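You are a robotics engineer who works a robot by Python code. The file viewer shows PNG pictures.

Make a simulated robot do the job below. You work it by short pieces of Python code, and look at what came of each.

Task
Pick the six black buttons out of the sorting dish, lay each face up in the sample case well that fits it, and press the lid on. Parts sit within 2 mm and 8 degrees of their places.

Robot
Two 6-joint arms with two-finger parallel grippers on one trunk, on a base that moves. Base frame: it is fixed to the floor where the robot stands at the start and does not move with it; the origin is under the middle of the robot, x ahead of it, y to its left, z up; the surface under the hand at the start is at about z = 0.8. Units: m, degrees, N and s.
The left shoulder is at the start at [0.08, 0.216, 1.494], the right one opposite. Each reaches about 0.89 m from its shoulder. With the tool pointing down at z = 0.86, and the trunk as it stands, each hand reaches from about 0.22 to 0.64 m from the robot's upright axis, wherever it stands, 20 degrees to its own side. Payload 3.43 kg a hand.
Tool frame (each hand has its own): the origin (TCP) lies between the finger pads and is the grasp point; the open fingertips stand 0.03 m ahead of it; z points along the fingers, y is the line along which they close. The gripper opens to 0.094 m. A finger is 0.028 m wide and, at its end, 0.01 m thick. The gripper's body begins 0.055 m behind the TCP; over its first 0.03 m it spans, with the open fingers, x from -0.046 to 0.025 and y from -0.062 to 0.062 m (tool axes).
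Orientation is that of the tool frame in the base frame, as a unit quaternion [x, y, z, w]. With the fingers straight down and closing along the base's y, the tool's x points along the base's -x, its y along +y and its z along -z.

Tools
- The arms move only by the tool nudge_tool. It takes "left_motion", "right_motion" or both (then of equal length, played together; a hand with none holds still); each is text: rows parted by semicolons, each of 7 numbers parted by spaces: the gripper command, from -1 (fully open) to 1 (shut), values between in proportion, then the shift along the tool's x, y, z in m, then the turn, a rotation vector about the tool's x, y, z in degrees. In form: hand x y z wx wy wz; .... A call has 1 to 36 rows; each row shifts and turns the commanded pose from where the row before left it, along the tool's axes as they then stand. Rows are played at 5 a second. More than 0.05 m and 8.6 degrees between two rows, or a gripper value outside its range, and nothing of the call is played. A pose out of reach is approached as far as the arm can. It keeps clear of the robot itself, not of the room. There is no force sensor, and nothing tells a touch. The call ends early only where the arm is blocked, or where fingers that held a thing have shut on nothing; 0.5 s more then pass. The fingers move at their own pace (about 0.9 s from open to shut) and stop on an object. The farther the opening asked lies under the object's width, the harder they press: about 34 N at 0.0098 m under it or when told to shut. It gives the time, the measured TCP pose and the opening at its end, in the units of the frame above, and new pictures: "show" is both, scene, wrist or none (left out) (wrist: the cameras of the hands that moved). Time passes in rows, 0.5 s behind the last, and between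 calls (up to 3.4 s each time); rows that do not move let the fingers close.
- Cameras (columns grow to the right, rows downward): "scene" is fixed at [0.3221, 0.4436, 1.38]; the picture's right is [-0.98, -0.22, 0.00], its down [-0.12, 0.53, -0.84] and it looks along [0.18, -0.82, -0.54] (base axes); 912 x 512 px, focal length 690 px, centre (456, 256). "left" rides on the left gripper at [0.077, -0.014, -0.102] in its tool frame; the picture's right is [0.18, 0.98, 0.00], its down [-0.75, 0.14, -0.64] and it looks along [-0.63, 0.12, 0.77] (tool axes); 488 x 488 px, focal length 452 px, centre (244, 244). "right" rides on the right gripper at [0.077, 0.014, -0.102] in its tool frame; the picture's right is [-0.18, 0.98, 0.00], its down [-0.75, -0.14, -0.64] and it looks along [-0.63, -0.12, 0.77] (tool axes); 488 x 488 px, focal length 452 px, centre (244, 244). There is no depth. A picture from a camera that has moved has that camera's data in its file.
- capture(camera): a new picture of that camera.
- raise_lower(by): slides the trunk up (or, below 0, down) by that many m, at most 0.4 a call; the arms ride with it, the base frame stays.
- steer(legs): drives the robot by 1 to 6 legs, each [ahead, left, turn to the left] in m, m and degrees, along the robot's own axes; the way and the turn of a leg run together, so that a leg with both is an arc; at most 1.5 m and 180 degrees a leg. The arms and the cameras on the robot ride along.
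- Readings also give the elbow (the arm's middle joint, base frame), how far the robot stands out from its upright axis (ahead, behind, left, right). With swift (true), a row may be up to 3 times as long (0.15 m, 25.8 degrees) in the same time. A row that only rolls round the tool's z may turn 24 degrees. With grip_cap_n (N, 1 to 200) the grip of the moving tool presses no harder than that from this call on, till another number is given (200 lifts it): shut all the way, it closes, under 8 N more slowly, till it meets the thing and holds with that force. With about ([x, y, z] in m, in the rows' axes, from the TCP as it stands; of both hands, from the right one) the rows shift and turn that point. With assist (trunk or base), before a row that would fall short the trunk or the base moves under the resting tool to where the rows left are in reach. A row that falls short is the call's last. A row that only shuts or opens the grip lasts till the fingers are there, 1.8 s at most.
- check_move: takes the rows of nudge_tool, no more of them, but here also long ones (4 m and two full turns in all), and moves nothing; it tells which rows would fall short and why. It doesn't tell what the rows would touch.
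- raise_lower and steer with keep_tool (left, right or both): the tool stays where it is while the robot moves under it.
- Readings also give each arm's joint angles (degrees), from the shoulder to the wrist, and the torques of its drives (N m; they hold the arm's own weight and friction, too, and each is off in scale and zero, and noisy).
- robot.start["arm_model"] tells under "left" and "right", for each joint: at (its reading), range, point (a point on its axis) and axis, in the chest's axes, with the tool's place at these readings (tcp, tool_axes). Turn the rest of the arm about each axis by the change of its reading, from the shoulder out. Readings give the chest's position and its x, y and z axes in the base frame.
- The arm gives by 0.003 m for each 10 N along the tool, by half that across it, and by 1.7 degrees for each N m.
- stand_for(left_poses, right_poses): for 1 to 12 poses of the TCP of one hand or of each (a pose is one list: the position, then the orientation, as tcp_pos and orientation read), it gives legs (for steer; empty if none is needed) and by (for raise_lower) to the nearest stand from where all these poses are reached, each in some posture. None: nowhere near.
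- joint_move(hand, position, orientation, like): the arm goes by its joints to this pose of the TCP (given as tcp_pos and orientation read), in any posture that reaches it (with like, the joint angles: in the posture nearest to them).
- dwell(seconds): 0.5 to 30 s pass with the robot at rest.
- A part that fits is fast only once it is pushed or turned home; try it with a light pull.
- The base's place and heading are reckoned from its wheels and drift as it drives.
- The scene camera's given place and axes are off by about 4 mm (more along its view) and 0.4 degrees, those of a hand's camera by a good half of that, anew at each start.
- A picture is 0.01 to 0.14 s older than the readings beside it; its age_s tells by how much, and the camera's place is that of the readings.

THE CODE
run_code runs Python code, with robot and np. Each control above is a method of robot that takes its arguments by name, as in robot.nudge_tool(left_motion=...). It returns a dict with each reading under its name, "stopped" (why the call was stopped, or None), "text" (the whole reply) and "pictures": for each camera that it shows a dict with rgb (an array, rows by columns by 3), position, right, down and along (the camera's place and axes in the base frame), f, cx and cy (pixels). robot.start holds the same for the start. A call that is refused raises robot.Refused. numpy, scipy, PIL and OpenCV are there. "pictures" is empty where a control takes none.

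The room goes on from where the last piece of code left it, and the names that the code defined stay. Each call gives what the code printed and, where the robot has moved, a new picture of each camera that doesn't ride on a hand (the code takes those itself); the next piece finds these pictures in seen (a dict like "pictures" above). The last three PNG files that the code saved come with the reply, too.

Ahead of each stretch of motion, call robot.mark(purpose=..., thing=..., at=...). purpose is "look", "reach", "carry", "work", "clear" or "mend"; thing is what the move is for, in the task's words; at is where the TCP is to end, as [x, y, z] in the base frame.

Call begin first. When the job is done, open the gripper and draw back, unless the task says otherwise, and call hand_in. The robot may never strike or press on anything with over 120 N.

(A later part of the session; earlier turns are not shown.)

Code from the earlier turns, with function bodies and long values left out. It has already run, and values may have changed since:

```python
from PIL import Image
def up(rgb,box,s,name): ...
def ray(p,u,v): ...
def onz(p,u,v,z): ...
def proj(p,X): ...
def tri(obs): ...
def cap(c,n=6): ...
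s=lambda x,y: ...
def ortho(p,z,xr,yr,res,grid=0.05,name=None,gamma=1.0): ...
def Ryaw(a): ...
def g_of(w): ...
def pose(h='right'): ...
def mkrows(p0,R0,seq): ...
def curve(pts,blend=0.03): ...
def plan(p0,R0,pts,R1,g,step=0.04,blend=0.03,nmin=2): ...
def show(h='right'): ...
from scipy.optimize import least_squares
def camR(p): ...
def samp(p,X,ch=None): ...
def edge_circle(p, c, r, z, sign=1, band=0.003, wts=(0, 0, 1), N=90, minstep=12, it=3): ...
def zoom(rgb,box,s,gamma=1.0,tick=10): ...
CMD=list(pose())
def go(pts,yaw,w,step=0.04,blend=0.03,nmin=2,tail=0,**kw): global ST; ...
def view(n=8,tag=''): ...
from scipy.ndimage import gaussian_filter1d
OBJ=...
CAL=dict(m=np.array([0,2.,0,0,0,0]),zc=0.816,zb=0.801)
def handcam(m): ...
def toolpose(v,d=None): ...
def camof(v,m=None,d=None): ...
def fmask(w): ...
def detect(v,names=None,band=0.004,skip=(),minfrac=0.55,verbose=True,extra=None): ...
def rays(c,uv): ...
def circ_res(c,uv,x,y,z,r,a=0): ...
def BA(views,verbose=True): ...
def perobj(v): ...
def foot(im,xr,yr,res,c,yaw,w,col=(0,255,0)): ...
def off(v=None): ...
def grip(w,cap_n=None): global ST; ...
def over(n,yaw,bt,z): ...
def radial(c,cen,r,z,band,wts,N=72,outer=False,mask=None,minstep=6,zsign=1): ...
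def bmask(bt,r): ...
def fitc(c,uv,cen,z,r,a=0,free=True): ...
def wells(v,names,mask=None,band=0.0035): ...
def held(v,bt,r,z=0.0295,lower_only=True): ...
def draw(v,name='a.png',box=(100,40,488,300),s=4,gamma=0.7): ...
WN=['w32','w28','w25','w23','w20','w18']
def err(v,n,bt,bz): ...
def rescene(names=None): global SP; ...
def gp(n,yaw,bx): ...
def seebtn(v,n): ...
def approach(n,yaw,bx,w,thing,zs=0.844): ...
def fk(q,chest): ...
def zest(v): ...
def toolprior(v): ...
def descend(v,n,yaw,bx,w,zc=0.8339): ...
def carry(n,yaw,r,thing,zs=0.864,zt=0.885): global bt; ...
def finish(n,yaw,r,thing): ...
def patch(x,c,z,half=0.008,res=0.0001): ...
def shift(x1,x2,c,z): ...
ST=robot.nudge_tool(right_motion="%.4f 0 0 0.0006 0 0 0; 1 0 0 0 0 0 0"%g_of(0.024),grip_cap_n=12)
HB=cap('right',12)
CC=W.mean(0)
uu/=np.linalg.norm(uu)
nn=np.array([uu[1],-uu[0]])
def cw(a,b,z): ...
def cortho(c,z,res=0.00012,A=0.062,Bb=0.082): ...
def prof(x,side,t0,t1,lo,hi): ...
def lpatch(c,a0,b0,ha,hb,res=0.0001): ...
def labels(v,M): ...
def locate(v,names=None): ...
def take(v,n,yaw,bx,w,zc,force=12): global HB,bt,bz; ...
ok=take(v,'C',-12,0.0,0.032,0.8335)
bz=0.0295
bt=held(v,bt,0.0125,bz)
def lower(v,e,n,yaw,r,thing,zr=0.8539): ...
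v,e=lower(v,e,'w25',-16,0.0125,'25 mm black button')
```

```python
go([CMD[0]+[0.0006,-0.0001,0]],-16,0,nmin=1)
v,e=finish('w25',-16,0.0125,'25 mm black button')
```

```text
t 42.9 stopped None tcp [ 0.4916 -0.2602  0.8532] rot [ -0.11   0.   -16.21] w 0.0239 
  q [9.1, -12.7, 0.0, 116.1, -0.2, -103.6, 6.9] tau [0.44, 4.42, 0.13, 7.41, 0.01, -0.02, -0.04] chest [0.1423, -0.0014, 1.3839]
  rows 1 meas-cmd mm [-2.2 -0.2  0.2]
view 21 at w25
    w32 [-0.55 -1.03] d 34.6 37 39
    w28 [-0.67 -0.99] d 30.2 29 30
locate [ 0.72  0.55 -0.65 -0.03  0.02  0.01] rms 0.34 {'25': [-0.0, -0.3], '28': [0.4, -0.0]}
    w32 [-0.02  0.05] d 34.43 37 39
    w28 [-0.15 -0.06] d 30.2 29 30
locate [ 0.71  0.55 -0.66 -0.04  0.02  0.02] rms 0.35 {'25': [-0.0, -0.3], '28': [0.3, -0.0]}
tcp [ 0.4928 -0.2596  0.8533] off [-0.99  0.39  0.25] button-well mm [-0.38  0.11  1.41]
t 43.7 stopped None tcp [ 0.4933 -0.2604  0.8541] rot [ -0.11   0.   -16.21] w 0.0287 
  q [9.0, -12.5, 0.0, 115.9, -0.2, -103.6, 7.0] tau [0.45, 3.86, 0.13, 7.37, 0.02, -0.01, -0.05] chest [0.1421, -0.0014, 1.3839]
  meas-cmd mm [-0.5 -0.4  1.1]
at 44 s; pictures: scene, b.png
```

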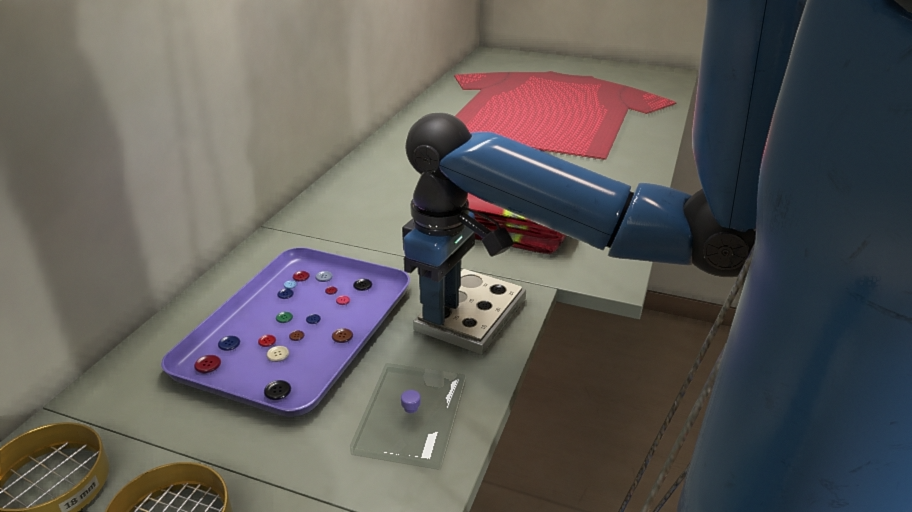

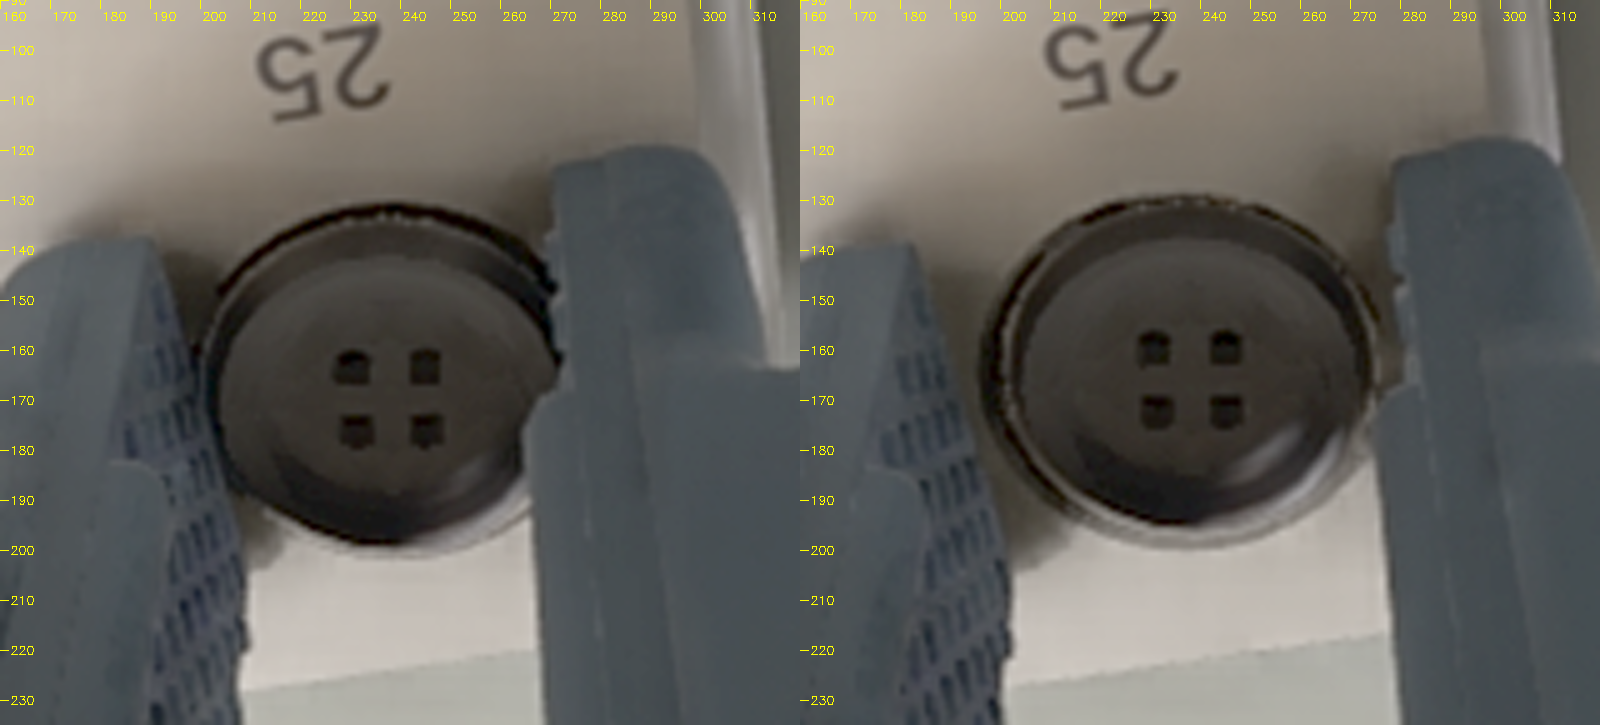

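```python
del OBJ['C']; rescene(['A','F','brown1','brown2','green','navy1','red1','red2'])
v,X=approach('F',-90,0.0,0.036,'28 mm black button')
Image.fromarray(zoom(v['rgb'],(180,100,300,210),8,0.5)).save('b.png')
S=cap('scene',4); Image.fromarray(zoom(S['rgb'],(400,255,540,365),8,0.8)).save('c.png')
```

```text
A [ 0. -0.] 31.2; F [ 0.  -0.1] 27.3; brown1 [0. 0.] 19.7; brown2 [ 0. -0.] 27.8; green [-0.  0.] 22.7; navy1 [-0.  0.] 27.6; red1 [-0.  0.] 31.6; red2 [-0. -0.] 22.6; 
t 46.8 stopped None tcp [ 0.6233 -0.3216  0.8443] rot [  0.25  -0.13 -90.  ] w 0.0357 
  q [14.7, 9.3, 0.0, 90.7, 0.1, -99.8, 75.4] tau [0.17, 10.28, 0.25, 7.67, 0.09, 0.02, -0.07] chest [0.1422, -0.0015, 1.3839]
  rows 14 meas-cmd mm [-0.6 -0.5  0.3]
view 22 near F
F seen [-0.64 -0.57] d 27.66 72 72
button in tool mm [-0.18 -0.42 39.85] off [-0.38 -0.46  1.  ]
at 47 s; pictures: scene, a.png, b.png, c.png
```

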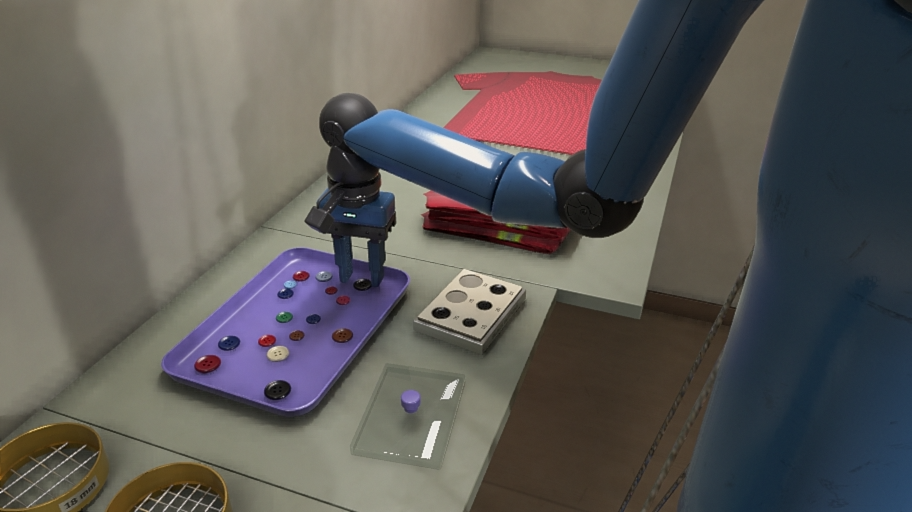

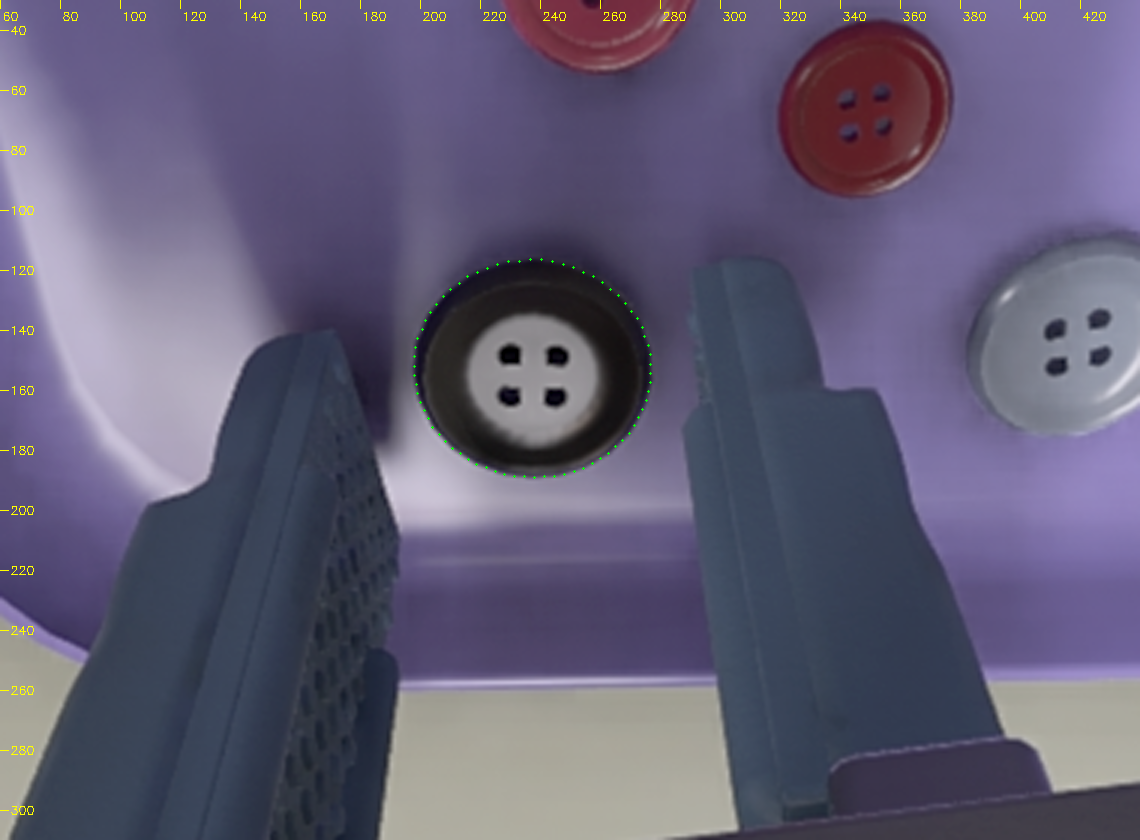

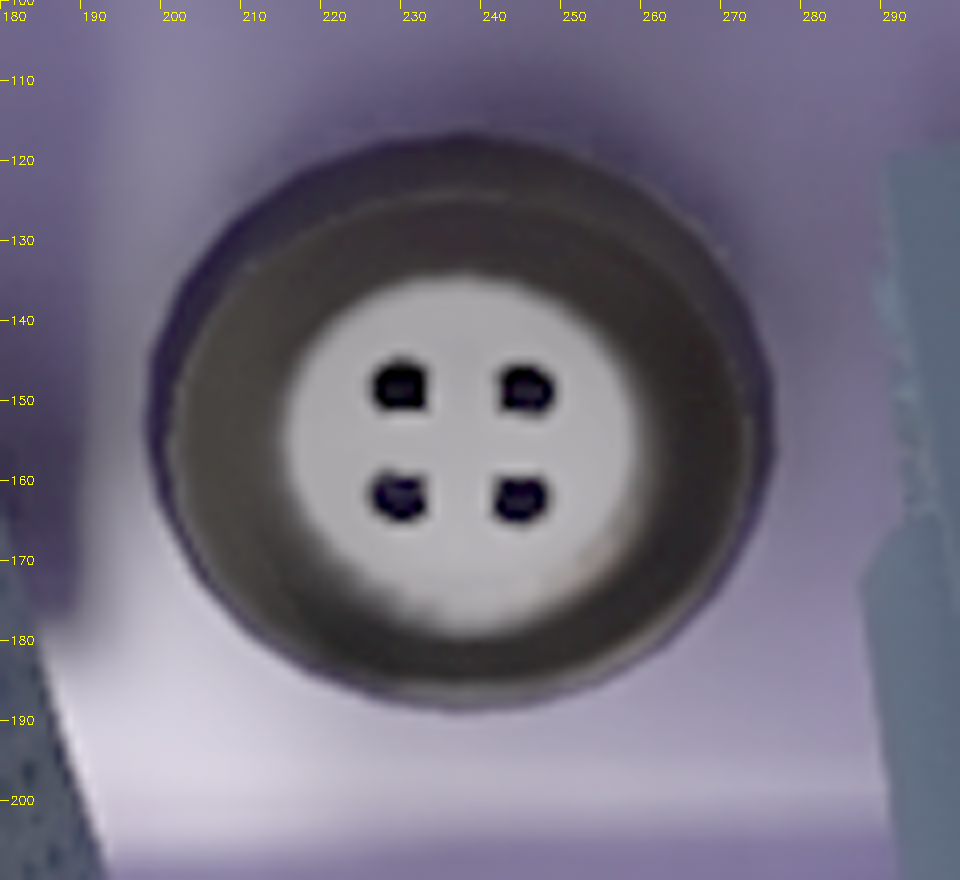

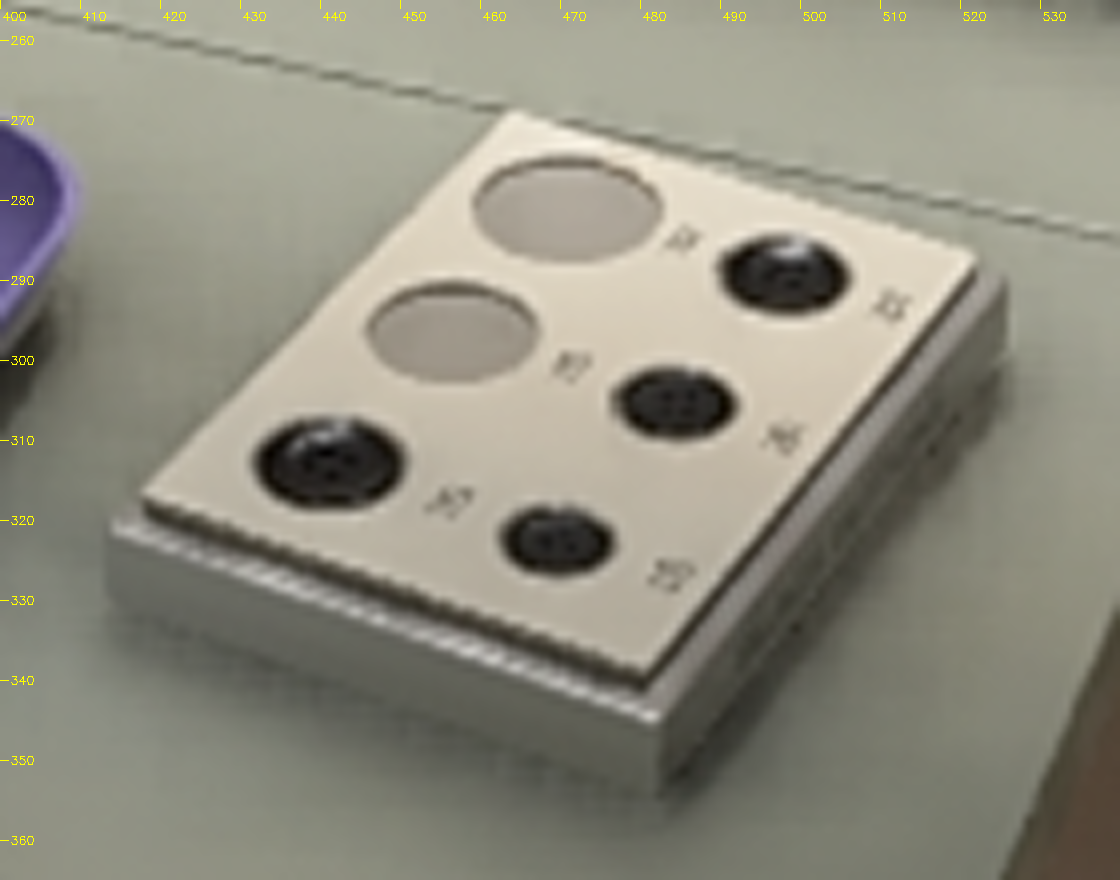

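```python
ok=take(v,'F',-90,-0.0015,0.036,0.8340)
if ok: v,e=carry('w28',-96,0.014,'28 mm black button to its well')
```

```text
F seen [-0.64 -0.57] d 27.66 72 72
t 47.5 stopped None tcp [ 0.6242 -0.3194  0.8349] rot [  0.25  -0.13 -90.  ] w 0.0357 
  q [14.5, 9.1, 0.0, 89.1, 0.1, -98.0, 75.5] tau [0.19, 10.02, 0.09, 7.36, 0.04, 0.05, -0.03] chest [0.1423, -0.0015, 1.3839]
  rows 2 meas-cmd mm [0.5 0.3 0.9]
view 23 at F
F seen [ 0.06 -0.21] d 27.69 71 72
tcp [ 0.6242 -0.3195  0.835 ] button in tool mm [-1.84 -0.34 29.83] off [0.52 0.22 0.97]
t 49.1 stopped None tcp [ 0.6237 -0.3197  0.8353] rot [  0.25  -0.13 -90.  ] w 0.0271 
  q [14.5, 9.1, 0.0, 89.2, 0.0, -98.1, 75.5] tau [0.17, 10.54, 0.22, 6.91, 0.03, 0.1, -0.02] chest [0.1421, -0.0014, 1.3839]
  meas-cmd mm [0.  0.  1.3]
held [-1.160e+00  1.000e-02  1.373e+01] 43 43
t 51.3 stopped None tcp [ 0.4806 -0.2991  0.8652] rot [  0.13  -0.13 -95.91] w 0.0271 
  q [17.8, -12.9, 0.0, 118.4, 0.1, -105.4, 78.0] tau [-0.2, 4.03, 0.16, 7.04, 0.03, 0.09, 0.02] chest [0.1422, -0.0014, 1.3839]
  rows 9 meas-cmd mm [-1.1 -0.1  1.2]
view 24 over w28
held [-1.18 -0.03 13.62] 43 43
    w32 [ 0.36 -0.89] d 34.2 31 31
    w28 [ 0.65 -0.74] d 30.2 20 23
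locate [-0.64  0.37 -0.97 -0.09 -0.03  0.02] rms 0.51 {'20': [0.6, -0.1]}
    w32 [0.03 0.13] d 34.2 31 31
    w28 [ 0.1  -0.08] d 30.2 16 23
locate [-0.58  0.32 -1.13 -0.15 -0.    0.01] rms 0.43 {'25': [0.0, 0.3], '18': [0.1, -0.1], '20': [0.2, 0.0]}
tcp [ 0.4803 -0.2986  0.8649] off [-1.39  0.46  0.9 ] button-well mm [-1.37  0.38 13.2 ]
at 51 s; pictures: scene, c.png, a.png
```

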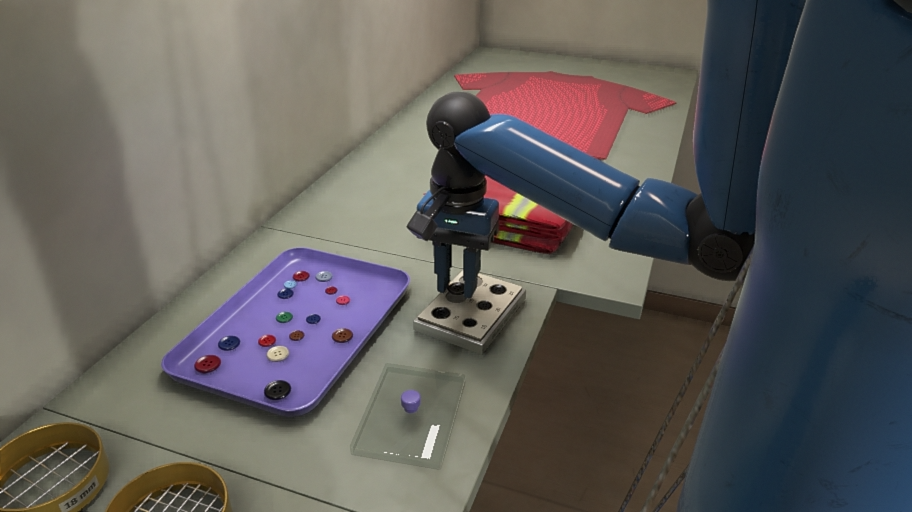

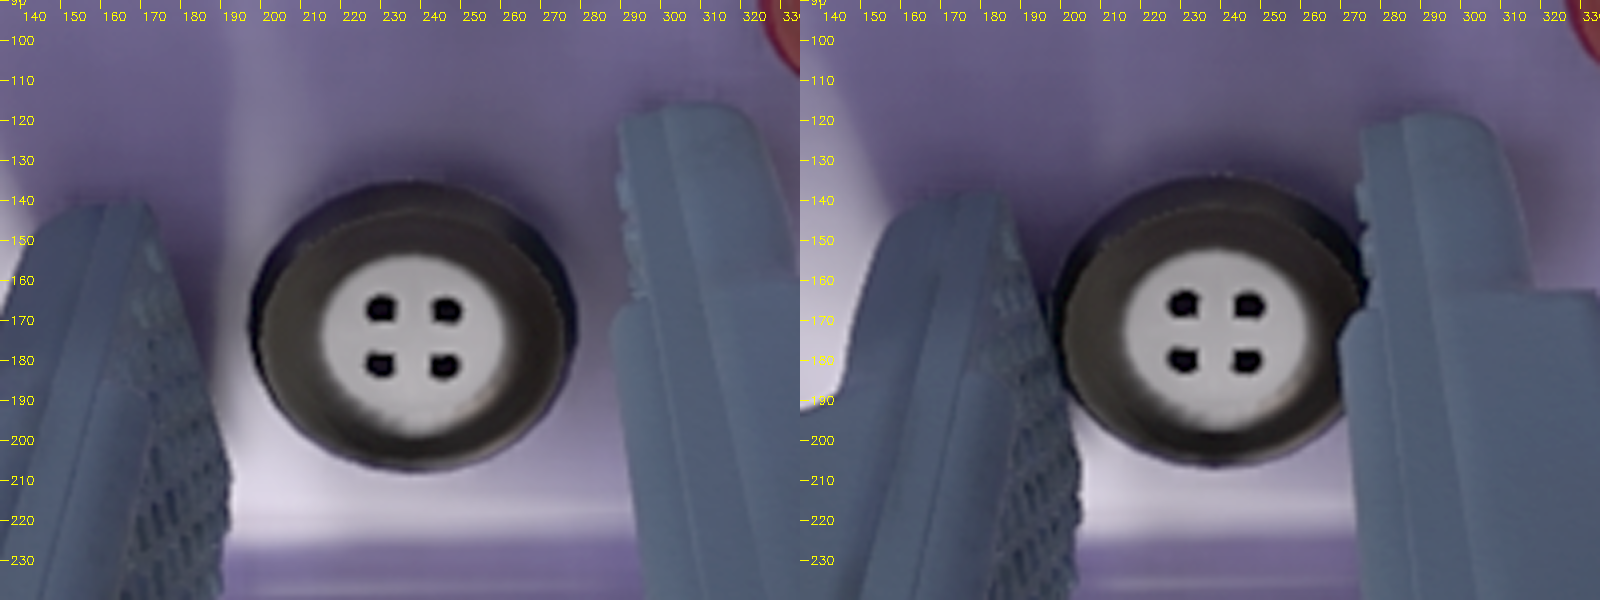

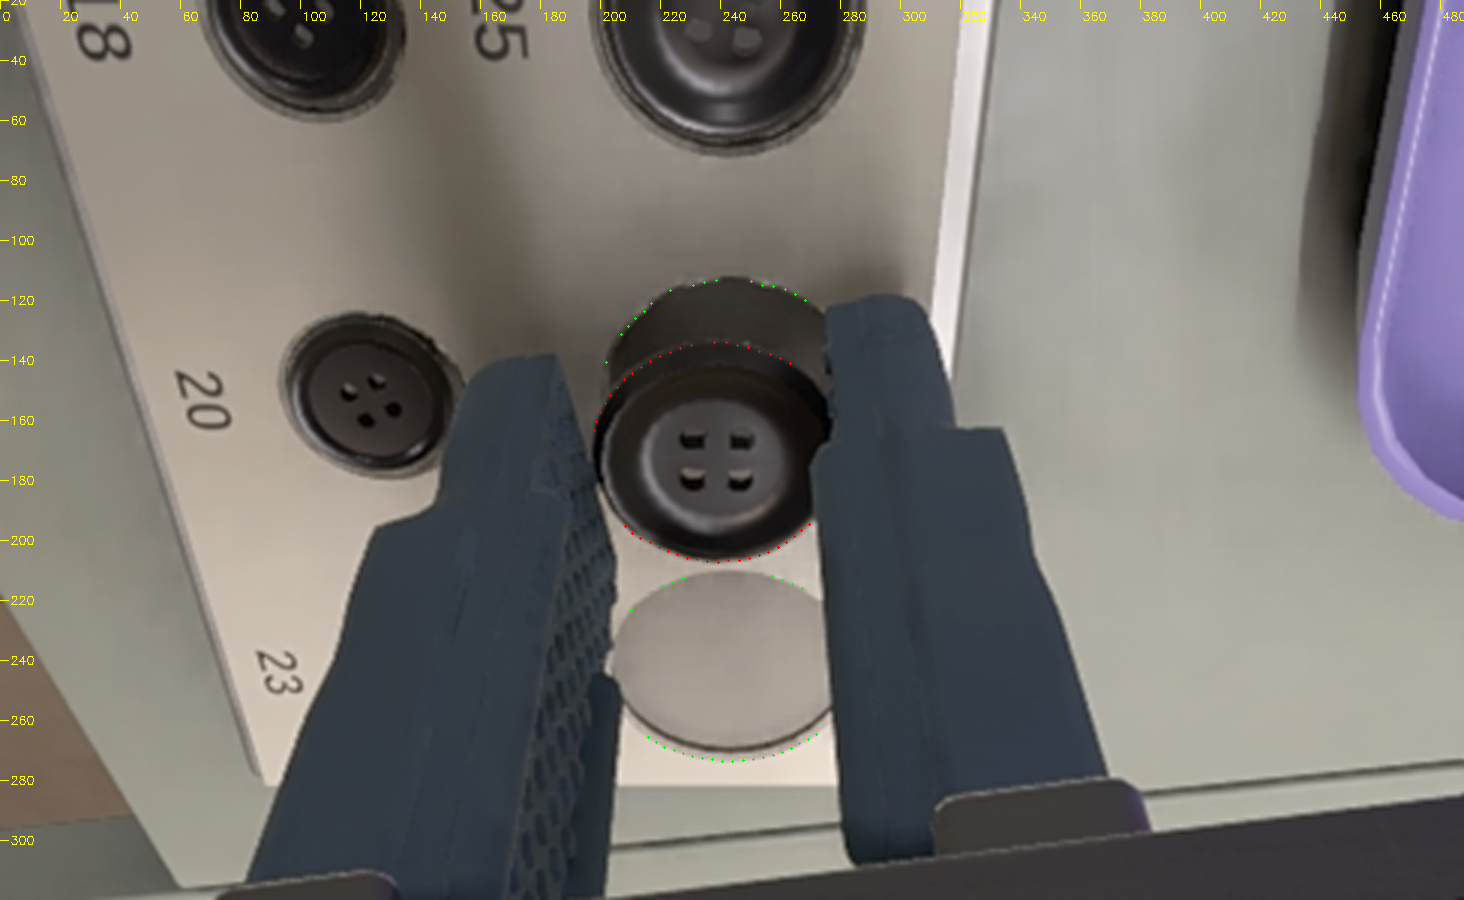

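```python
def lower(v,e,n,yaw,r,thing,zr=0.8541):
    d=-(e-0.5*(off(v)-[-0.0009,0.0002,0]))
    go([(CMD[0][0]+d[0],CMD[0][1]+d[1],zr-0.7*off(v)[2])],yaw,0,step=0.01,tail=1)
    return finish(n,yaw,r,thing)
v,e=lower(v,e,'w28',-96,0.014,'28 mm black button')
```

```text
t 52.1 stopped None tcp [ 0.4824 -0.2998  0.855 ] rot [  0.13  -0.13 -95.91] w 0.0271 
  q [17.9, -12.9, 0.0, 116.4, 0.1, -103.5, 77.9] tau [0.79, 3.45, 0.08, 7.26, 0.05, 0.06, -0.1] chest [0.1422, -0.0014, 1.3839]
  rows 3 meas-cmd mm [-0.4 -0.5  1.5]
view 25 at w28
    w32 [ 0.37 -0.72] d 34.2 36 36
    w28 [ 0.28 -0.6 ] d 30.2 20 20
locate [-0.37  0.5  -0.46 -0.07 -0.03  0.  ] rms 0.35 {'25': [-0.1, -0.0], '20': [0.3, -0.1]}
    w32 [0.11 0.11] d 34.2 36 36
    w28 [0.01 0.06] d 30.2 20 20
locate [-0.35  0.49 -0.47 -0.06 -0.02  0.  ] rms 0.35 {'25': [-0.0, -0.0], '20': [0.3, -0.0]}
tcp [ 0.4821 -0.2994  0.8542] off [-0.73 -0.09  0.76] button-well mm [ 0.43 -0.38  2.52]
t 52.9 stopped None tcp [ 0.4824 -0.2998  0.8548] rot [  0.13  -0.13 -95.91] w 0.0316 
  q [17.9, -12.9, 0.0, 116.4, 0.1, -103.4, 78.0] tau [0.44, 4.11, 0.04, 7.3, 0.01, 0.05, -0.02] chest [0.1422, -0.0014, 1.3839]
  meas-cmd mm [-0.4 -0.5  1.3]
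at 53 s; pictures: scene, b.png
```

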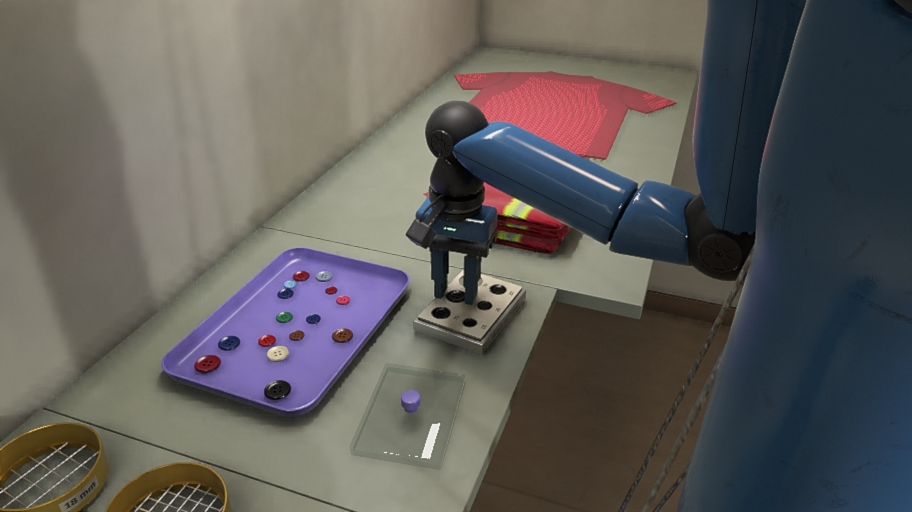

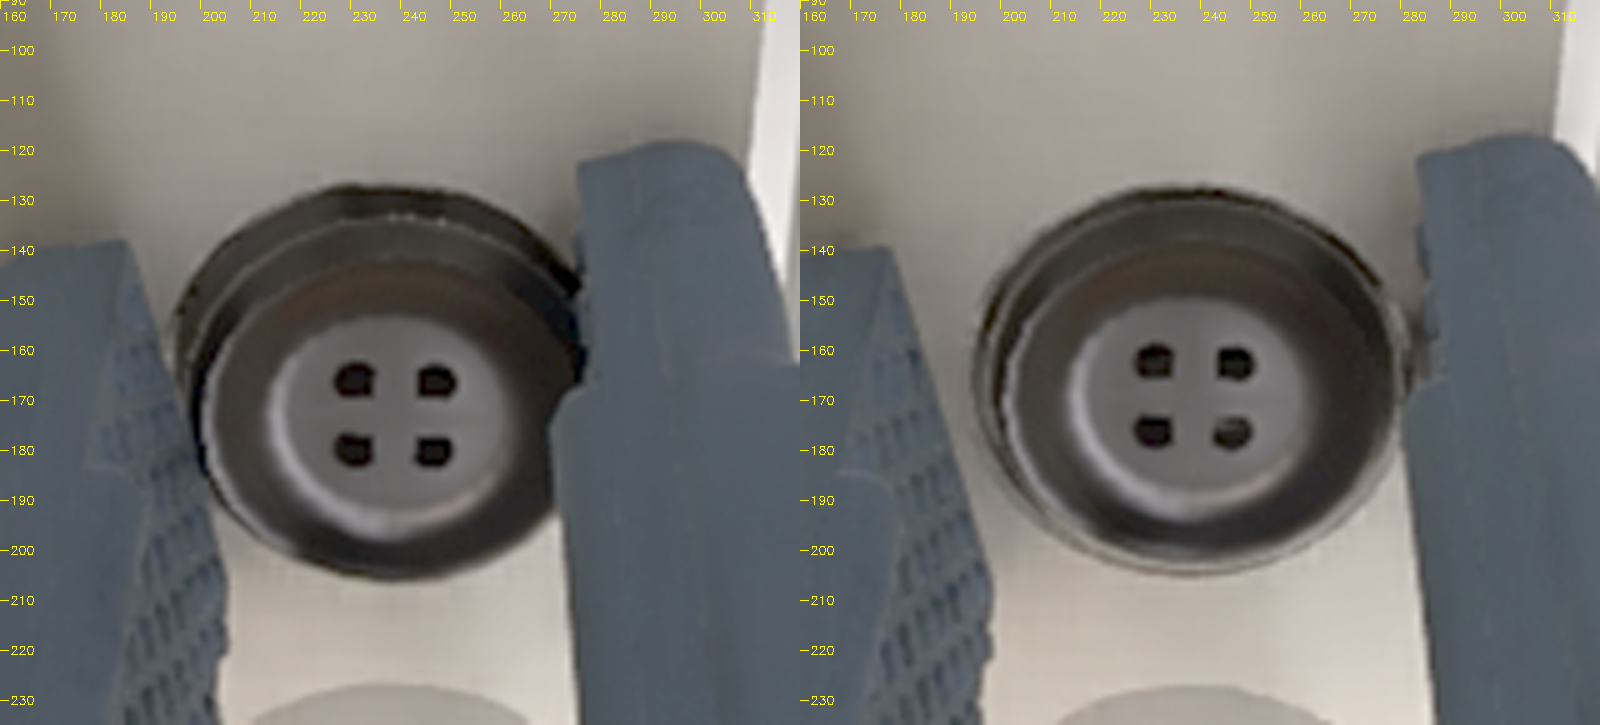

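```python
del OBJ['F']; rescene(['A','brown1','brown2','green','navy1','red1','red2'])
v,X=approach('A',-96,0.0,0.040,'32 mm black button')
S=cap('scene',4); Image.fromarray(zoom(S['rgb'],(400,255,540,365),8,0.8)).save('c.png')
```

```text
A [ 0. -0.] 31.3; brown1 [ 0. -0.] 19.7; brown2 [-0.   0.1] 27.8; green [-0.  0.] 22.7; navy1 [-0.  0.] 27.6; red1 [ 0.1 -0.1] 31.6; red2 [0. 0.] 22.6; 
t 55.7 stopped None tcp [ 0.6506 -0.0951  0.8435] rot [  0.13  -0.13 -96.16] w 0.0398 
  q [-15.9, 14.4, 0.0, 83.8, 0.0, -98.0, 112.2] tau [0.52, 11.47, 0.22, 7.39, 0.05, 0.11, -0.06] chest [0.1423, -0.0013, 1.3839]
  rows 12 meas-cmd mm [-0.1 -1.4 -0.5]
view 26 near A
A seen [ 0.23 -2.56] d 31.72 65 72
button in tool mm [-1.67 -0.16 39.13] off [ 0.51 -0.91  0.51]
at 56 s; pictures: scene, a.png, c.png
```

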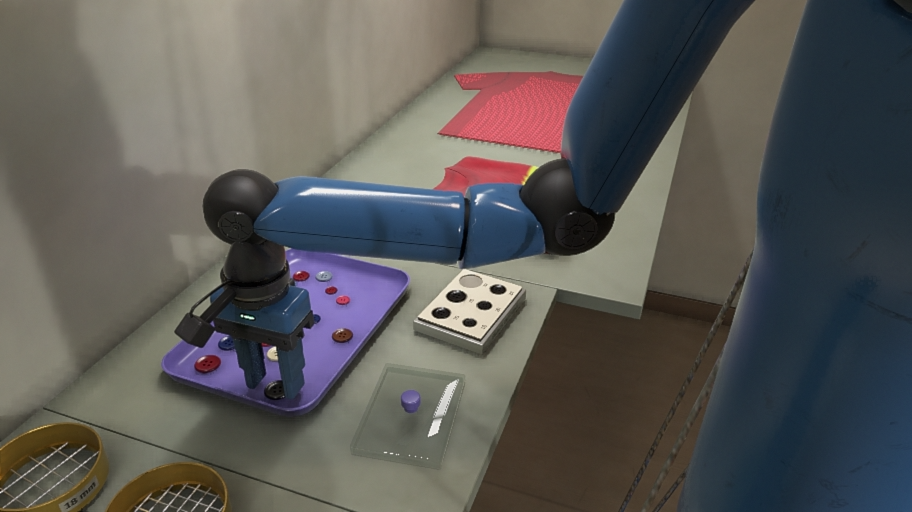

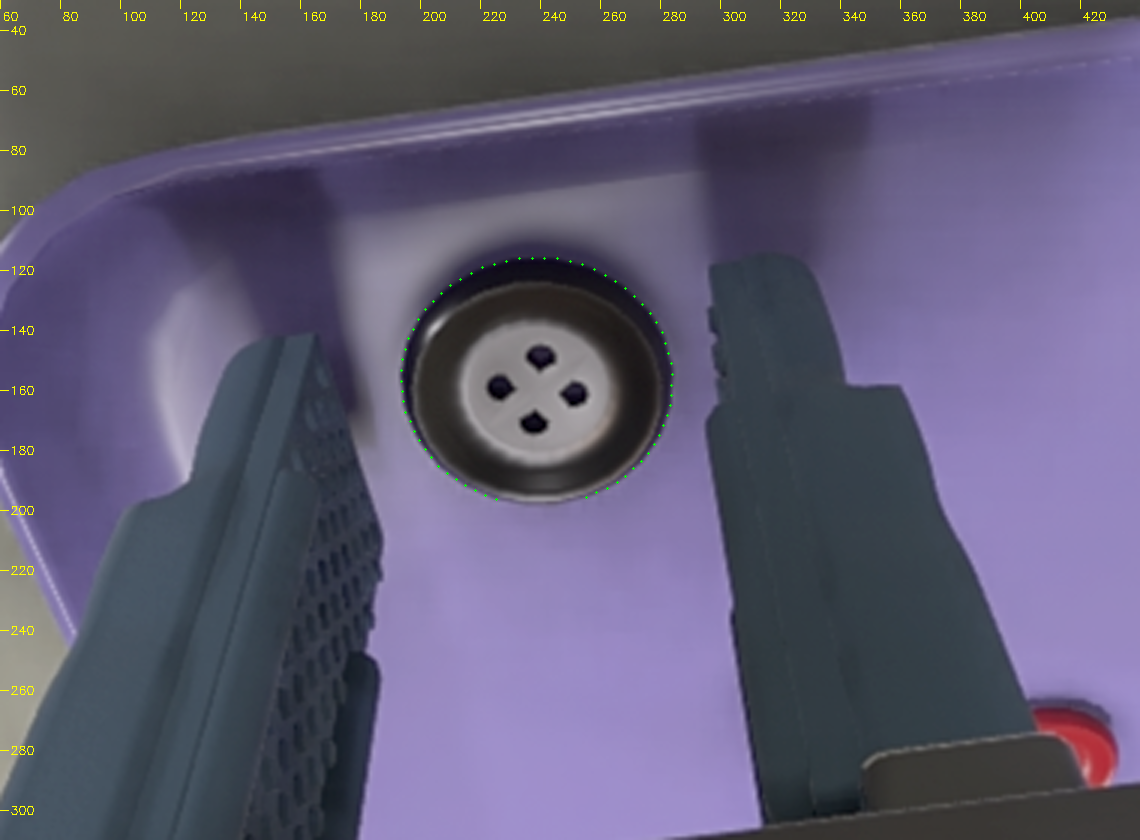

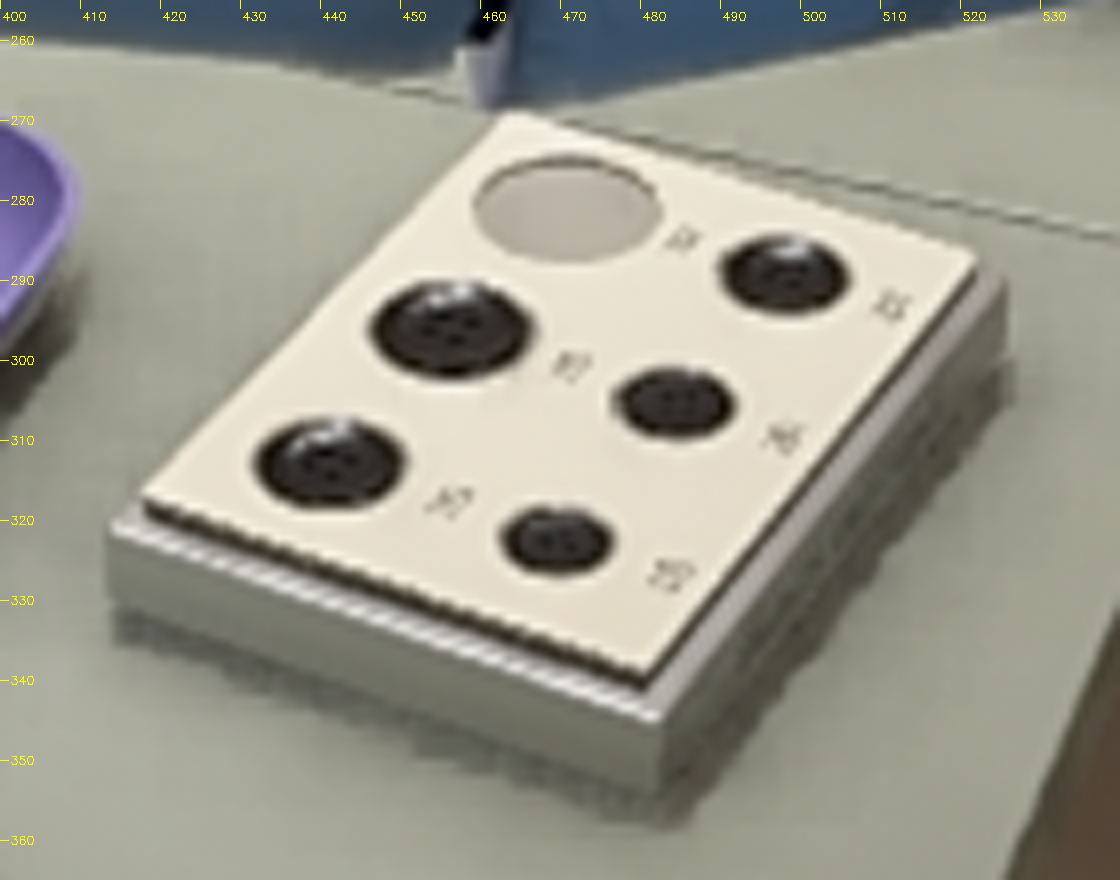

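```python
ok=take(v,'A',-96,0.0,0.040,0.8345)
if ok: v,e=carry('w32',-98,0.016,'32 mm black button to its well')
```

```text
A seen [ 0.23 -2.56] d 31.72 65 72
t 56.6 stopped None tcp [ 0.6511 -0.0963  0.8347] rot [  0.13  -0.13 -96.16] w 0.0398 
  q [-15.7, 14.2, 0.0, 82.4, 0.0, -96.5, 112.0] tau [0.76, 12.01, 0.02, 7.08, 0.01, 0.14, -0.11] chest [0.1423, -0.0013, 1.3839]
  rows 2 meas-cmd mm [ 0.6 -0.9  0.2]
view 27 at A
A seen [-0.11 -2.17] d 31.75 66 72
tcp [ 0.6506 -0.0957  0.8356] button in tool mm [-0.16 -0.04 30.26] off [ 0.14 -0.36  1.15]
t 57.9 stopped None tcp [ 0.6512 -0.0963  0.8347] rot [  0.13  -0.13 -96.16] w 0.0305 
  q [-15.7, 14.2, 0.0, 82.3, 0.0, -96.4, 112.0] tau [0.37, 11.16, 0.11, 7.52, 0.03, -0.03, -0.03] chest [0.1421, -0.0013, 1.3839]
  meas-cmd mm [ 0.7 -0.9  0.2]
held [ 0.1   0.02 15.83] 37 47
t 61.1 stopped None tcp [ 0.469  -0.3411  0.8645] rot [ -0.26   0.26 -97.7 ] w 0.0305 
  q [26.8, -11.9, 0.0, 117.3, -0.1, -105.7, 70.9] tau [0.16, 3.96, 0.27, 7.51, -0.04, 0.12, -0.04] chest [0.1424, -0.0014, 1.3839]
  rows 15 meas-cmd mm [-0.8 -0.3  0.5]
view 28 over w32
held [ 0.04 -0.05 15.61] 44 46
    w32 [ 0.35 -0.35] d 34.2 21 25
locate [-0.6  -0.2  -1.73 -0.    0.    0.08] rms 0.49 {'23': [0.4, 0.2]}
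    w32 [0.06 0.07] d 34.2 21 25
locate [-0.6  -0.18 -1.69 -0.    0.01  0.09] rms 0.49 {'23': [0.4, 0.2]}
tcp [ 0.4684 -0.3414  0.863 ] off [-1.36 -0.65 -1.  ] button-well mm [-1.57 -0.68 10.86]
at 61 s; pictures: scene, c.png, a.png
```

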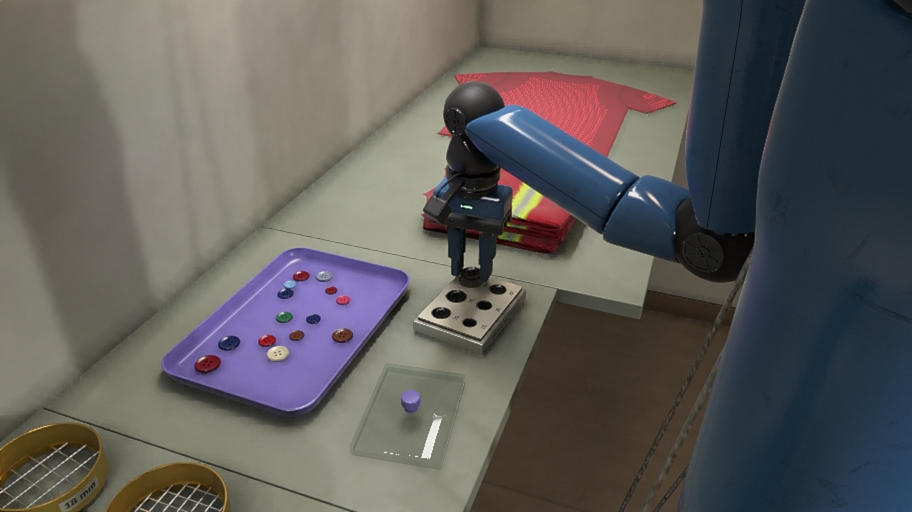

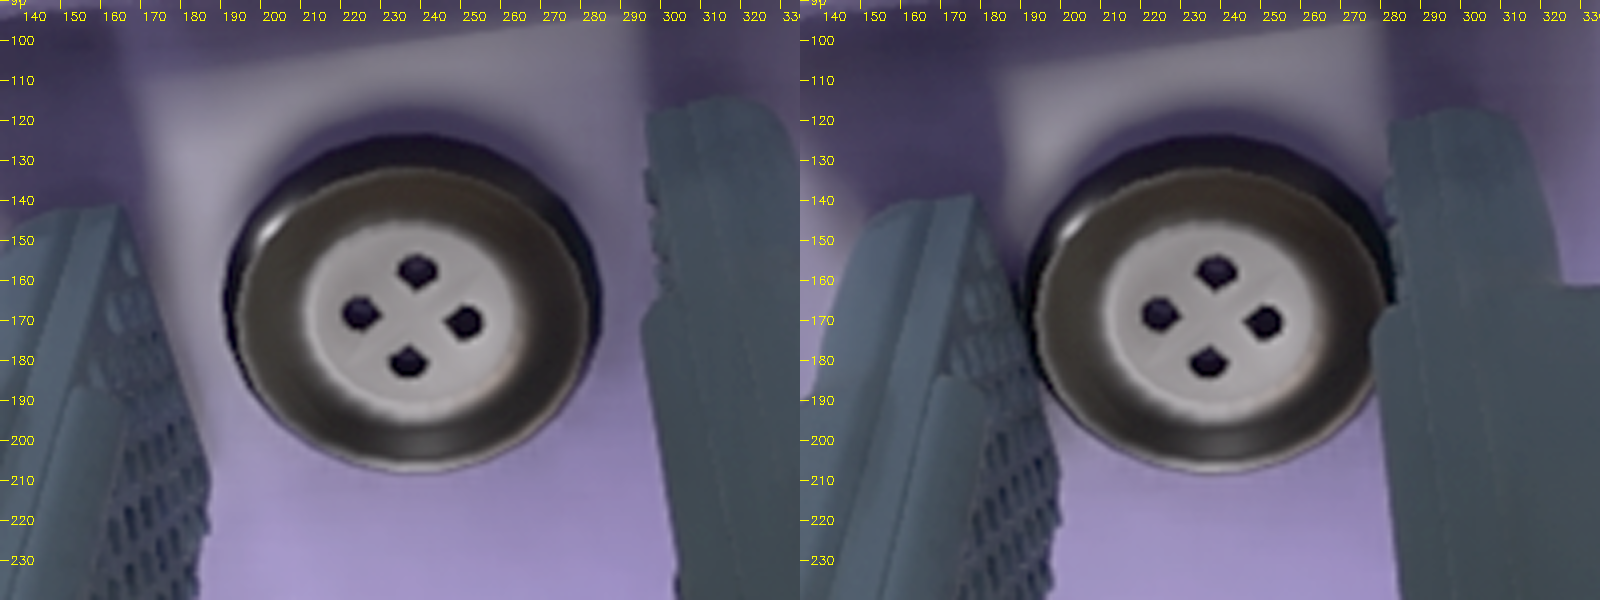

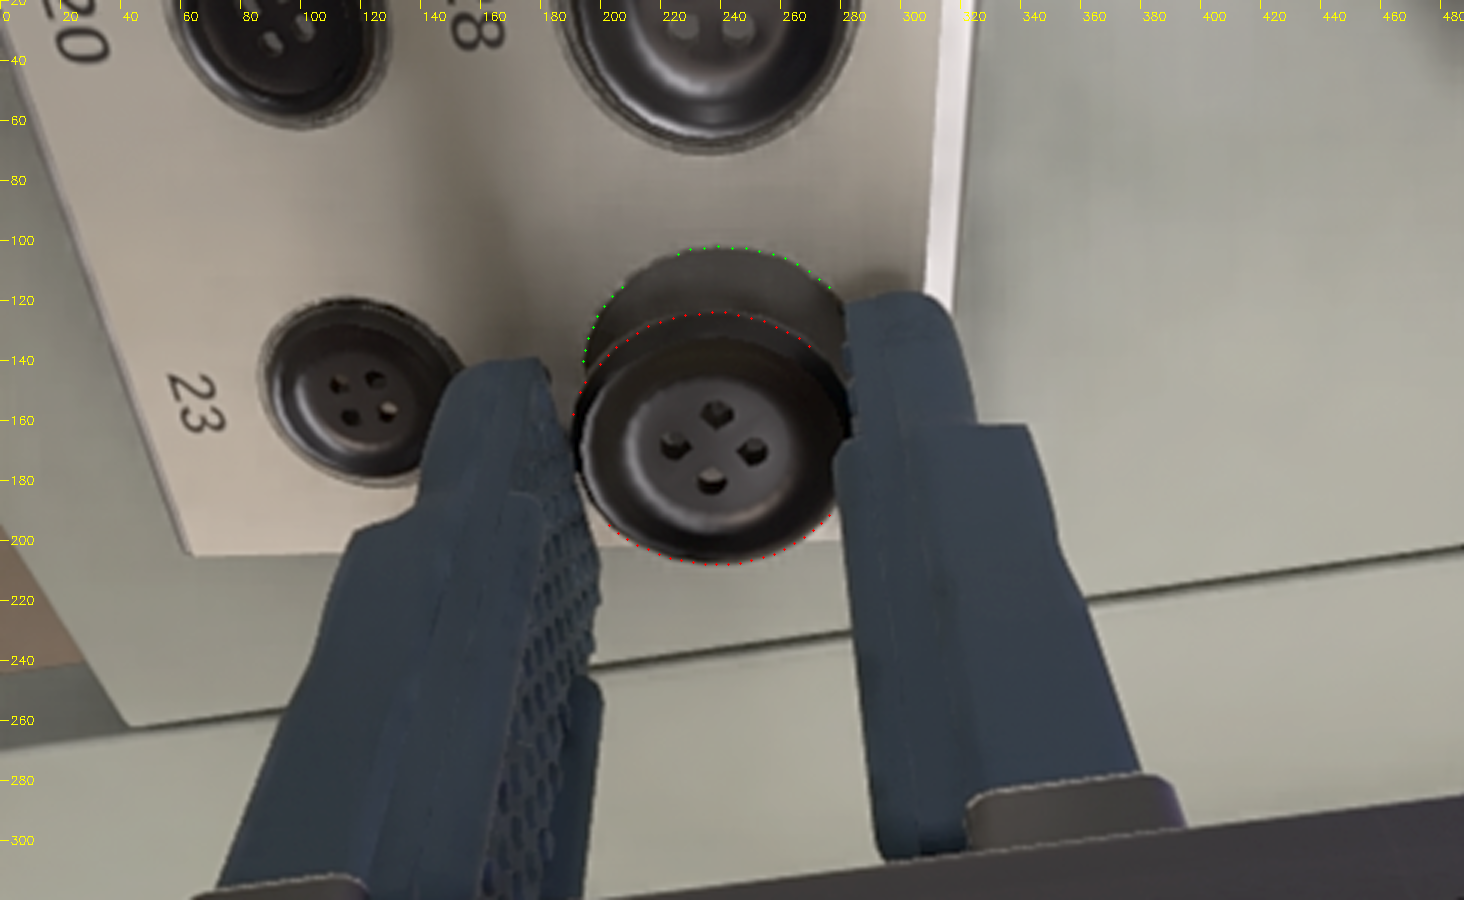

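```python
CARD={('a',1):0.0439,('a',-1):0.0482,('b',1):0.0641,('b',-1):0.0642}
def cardedges(v,M,sides,band=0.0009):
    c=camof(v); out=[]
    for side in sides:
        for t in (np.arange(-0.058,0.059,0.004) if side[0]=='a' else np.arange(-0.044,0.041,0.004)):
            r=CARD[side]+np.arange(-band-0.0005,band+0.00051,0.00005); tt=t+np.linspace(-.0015,.0015,9)[:,None]
            X=cw(side[1]*r[None],tt,CAL['zc']) if side[0]=='a' else cw(tt,side[1]*r[None],CAL['zc'])
            I=samp(c,X).mean(-1).mean(0)
            if np.isnan(I).any(): continue
            uv=proj(c,X); u=uv.reshape(-1,2).astype(int)
            if M[u[:,1],u[:,0]].any(): continue
            G=np.abs(gaussian_filter1d(I,3,order=1,mode='nearest')); j=G.argmax()
            if 8<j<len(r)-8 and G[j]>0.6: out.append((side,uv[4,j]))
    return out
SIDES=[('a',1),('b',-1)]
def locate(v,names=None):
    obs={n:u for n,u in v.get('obs',{}).items() if n in WN}; ex=CAL['ex']
    M=fmask(v['w'])|(bmask(bt,v['w']/2+0.001) if bt is not None else 0)
    lb=labels(v,M); ed=cardedges(v,M,SIDES)
    def eres(c): return [(((onz(c,*u,CAL['zc'])[:2]-CC)@(nn if s_[0]=='a' else uu))*s_[1]-CARD[s_])/0.0003 for s_,u in ed]
    def res(d):
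        c=camof(v,None,d); R=[(d-[0,0,-.8,0,0,0])/[.7,.7,.5,.08,.08,.08],eres(c)]
        for X,u,n in lb: R.append((proj(c,X)-u)/0.25)
        for n,uv in obs.items():
            x,y,r,k,_=OBJ[n]; R.append((circ_res(c,uv,x,y,CAL['zc'],r-0.001+ex[0]/1000)-ex[1])/0.9)
        return np.concatenate(R)
    so=least_squares(res,np.zeros(6),loss='soft_l1',f_scale=2); v['d']=so.x
    er=np.array(eres(camof(v)))*0.3
    print('locate',so.x.round(2),{n:(proj(camof(v),X)-u).round(1).tolist() for X,u,n in lb},{s_:(sum(a==s_ for a,_ in ed),round(float(np.mean([q for q,(a,_) in zip(er,ed) if a==s_] or [0])),2)) for s_ in SIDES})
locate(v); locate(v); e=err(v,'w32',bt,bz)
Image.fromarray(cortho(camof(v),CAL['zc'])).save('a.png')
```

```text
locate [-0.23 -0.03 -0.97 -0.   -0.01  0.02] {'23': [0.3, 0.1]} {('a', 1): (8, -0.13), ('b', -1): (0, 0.0)}
locate [-0.24 -0.01 -0.98 -0.   -0.02  0.01] {'23': [0.3, 0.1]} {('a', 1): (8, -0.14), ('b', -1): (0, 0.0)}
tcp [ 0.4688 -0.3413  0.8637] off [-1.   -0.48 -0.29] button-well mm [-1.2  -0.5  11.57]
at 61 s; pictures: a.png
```

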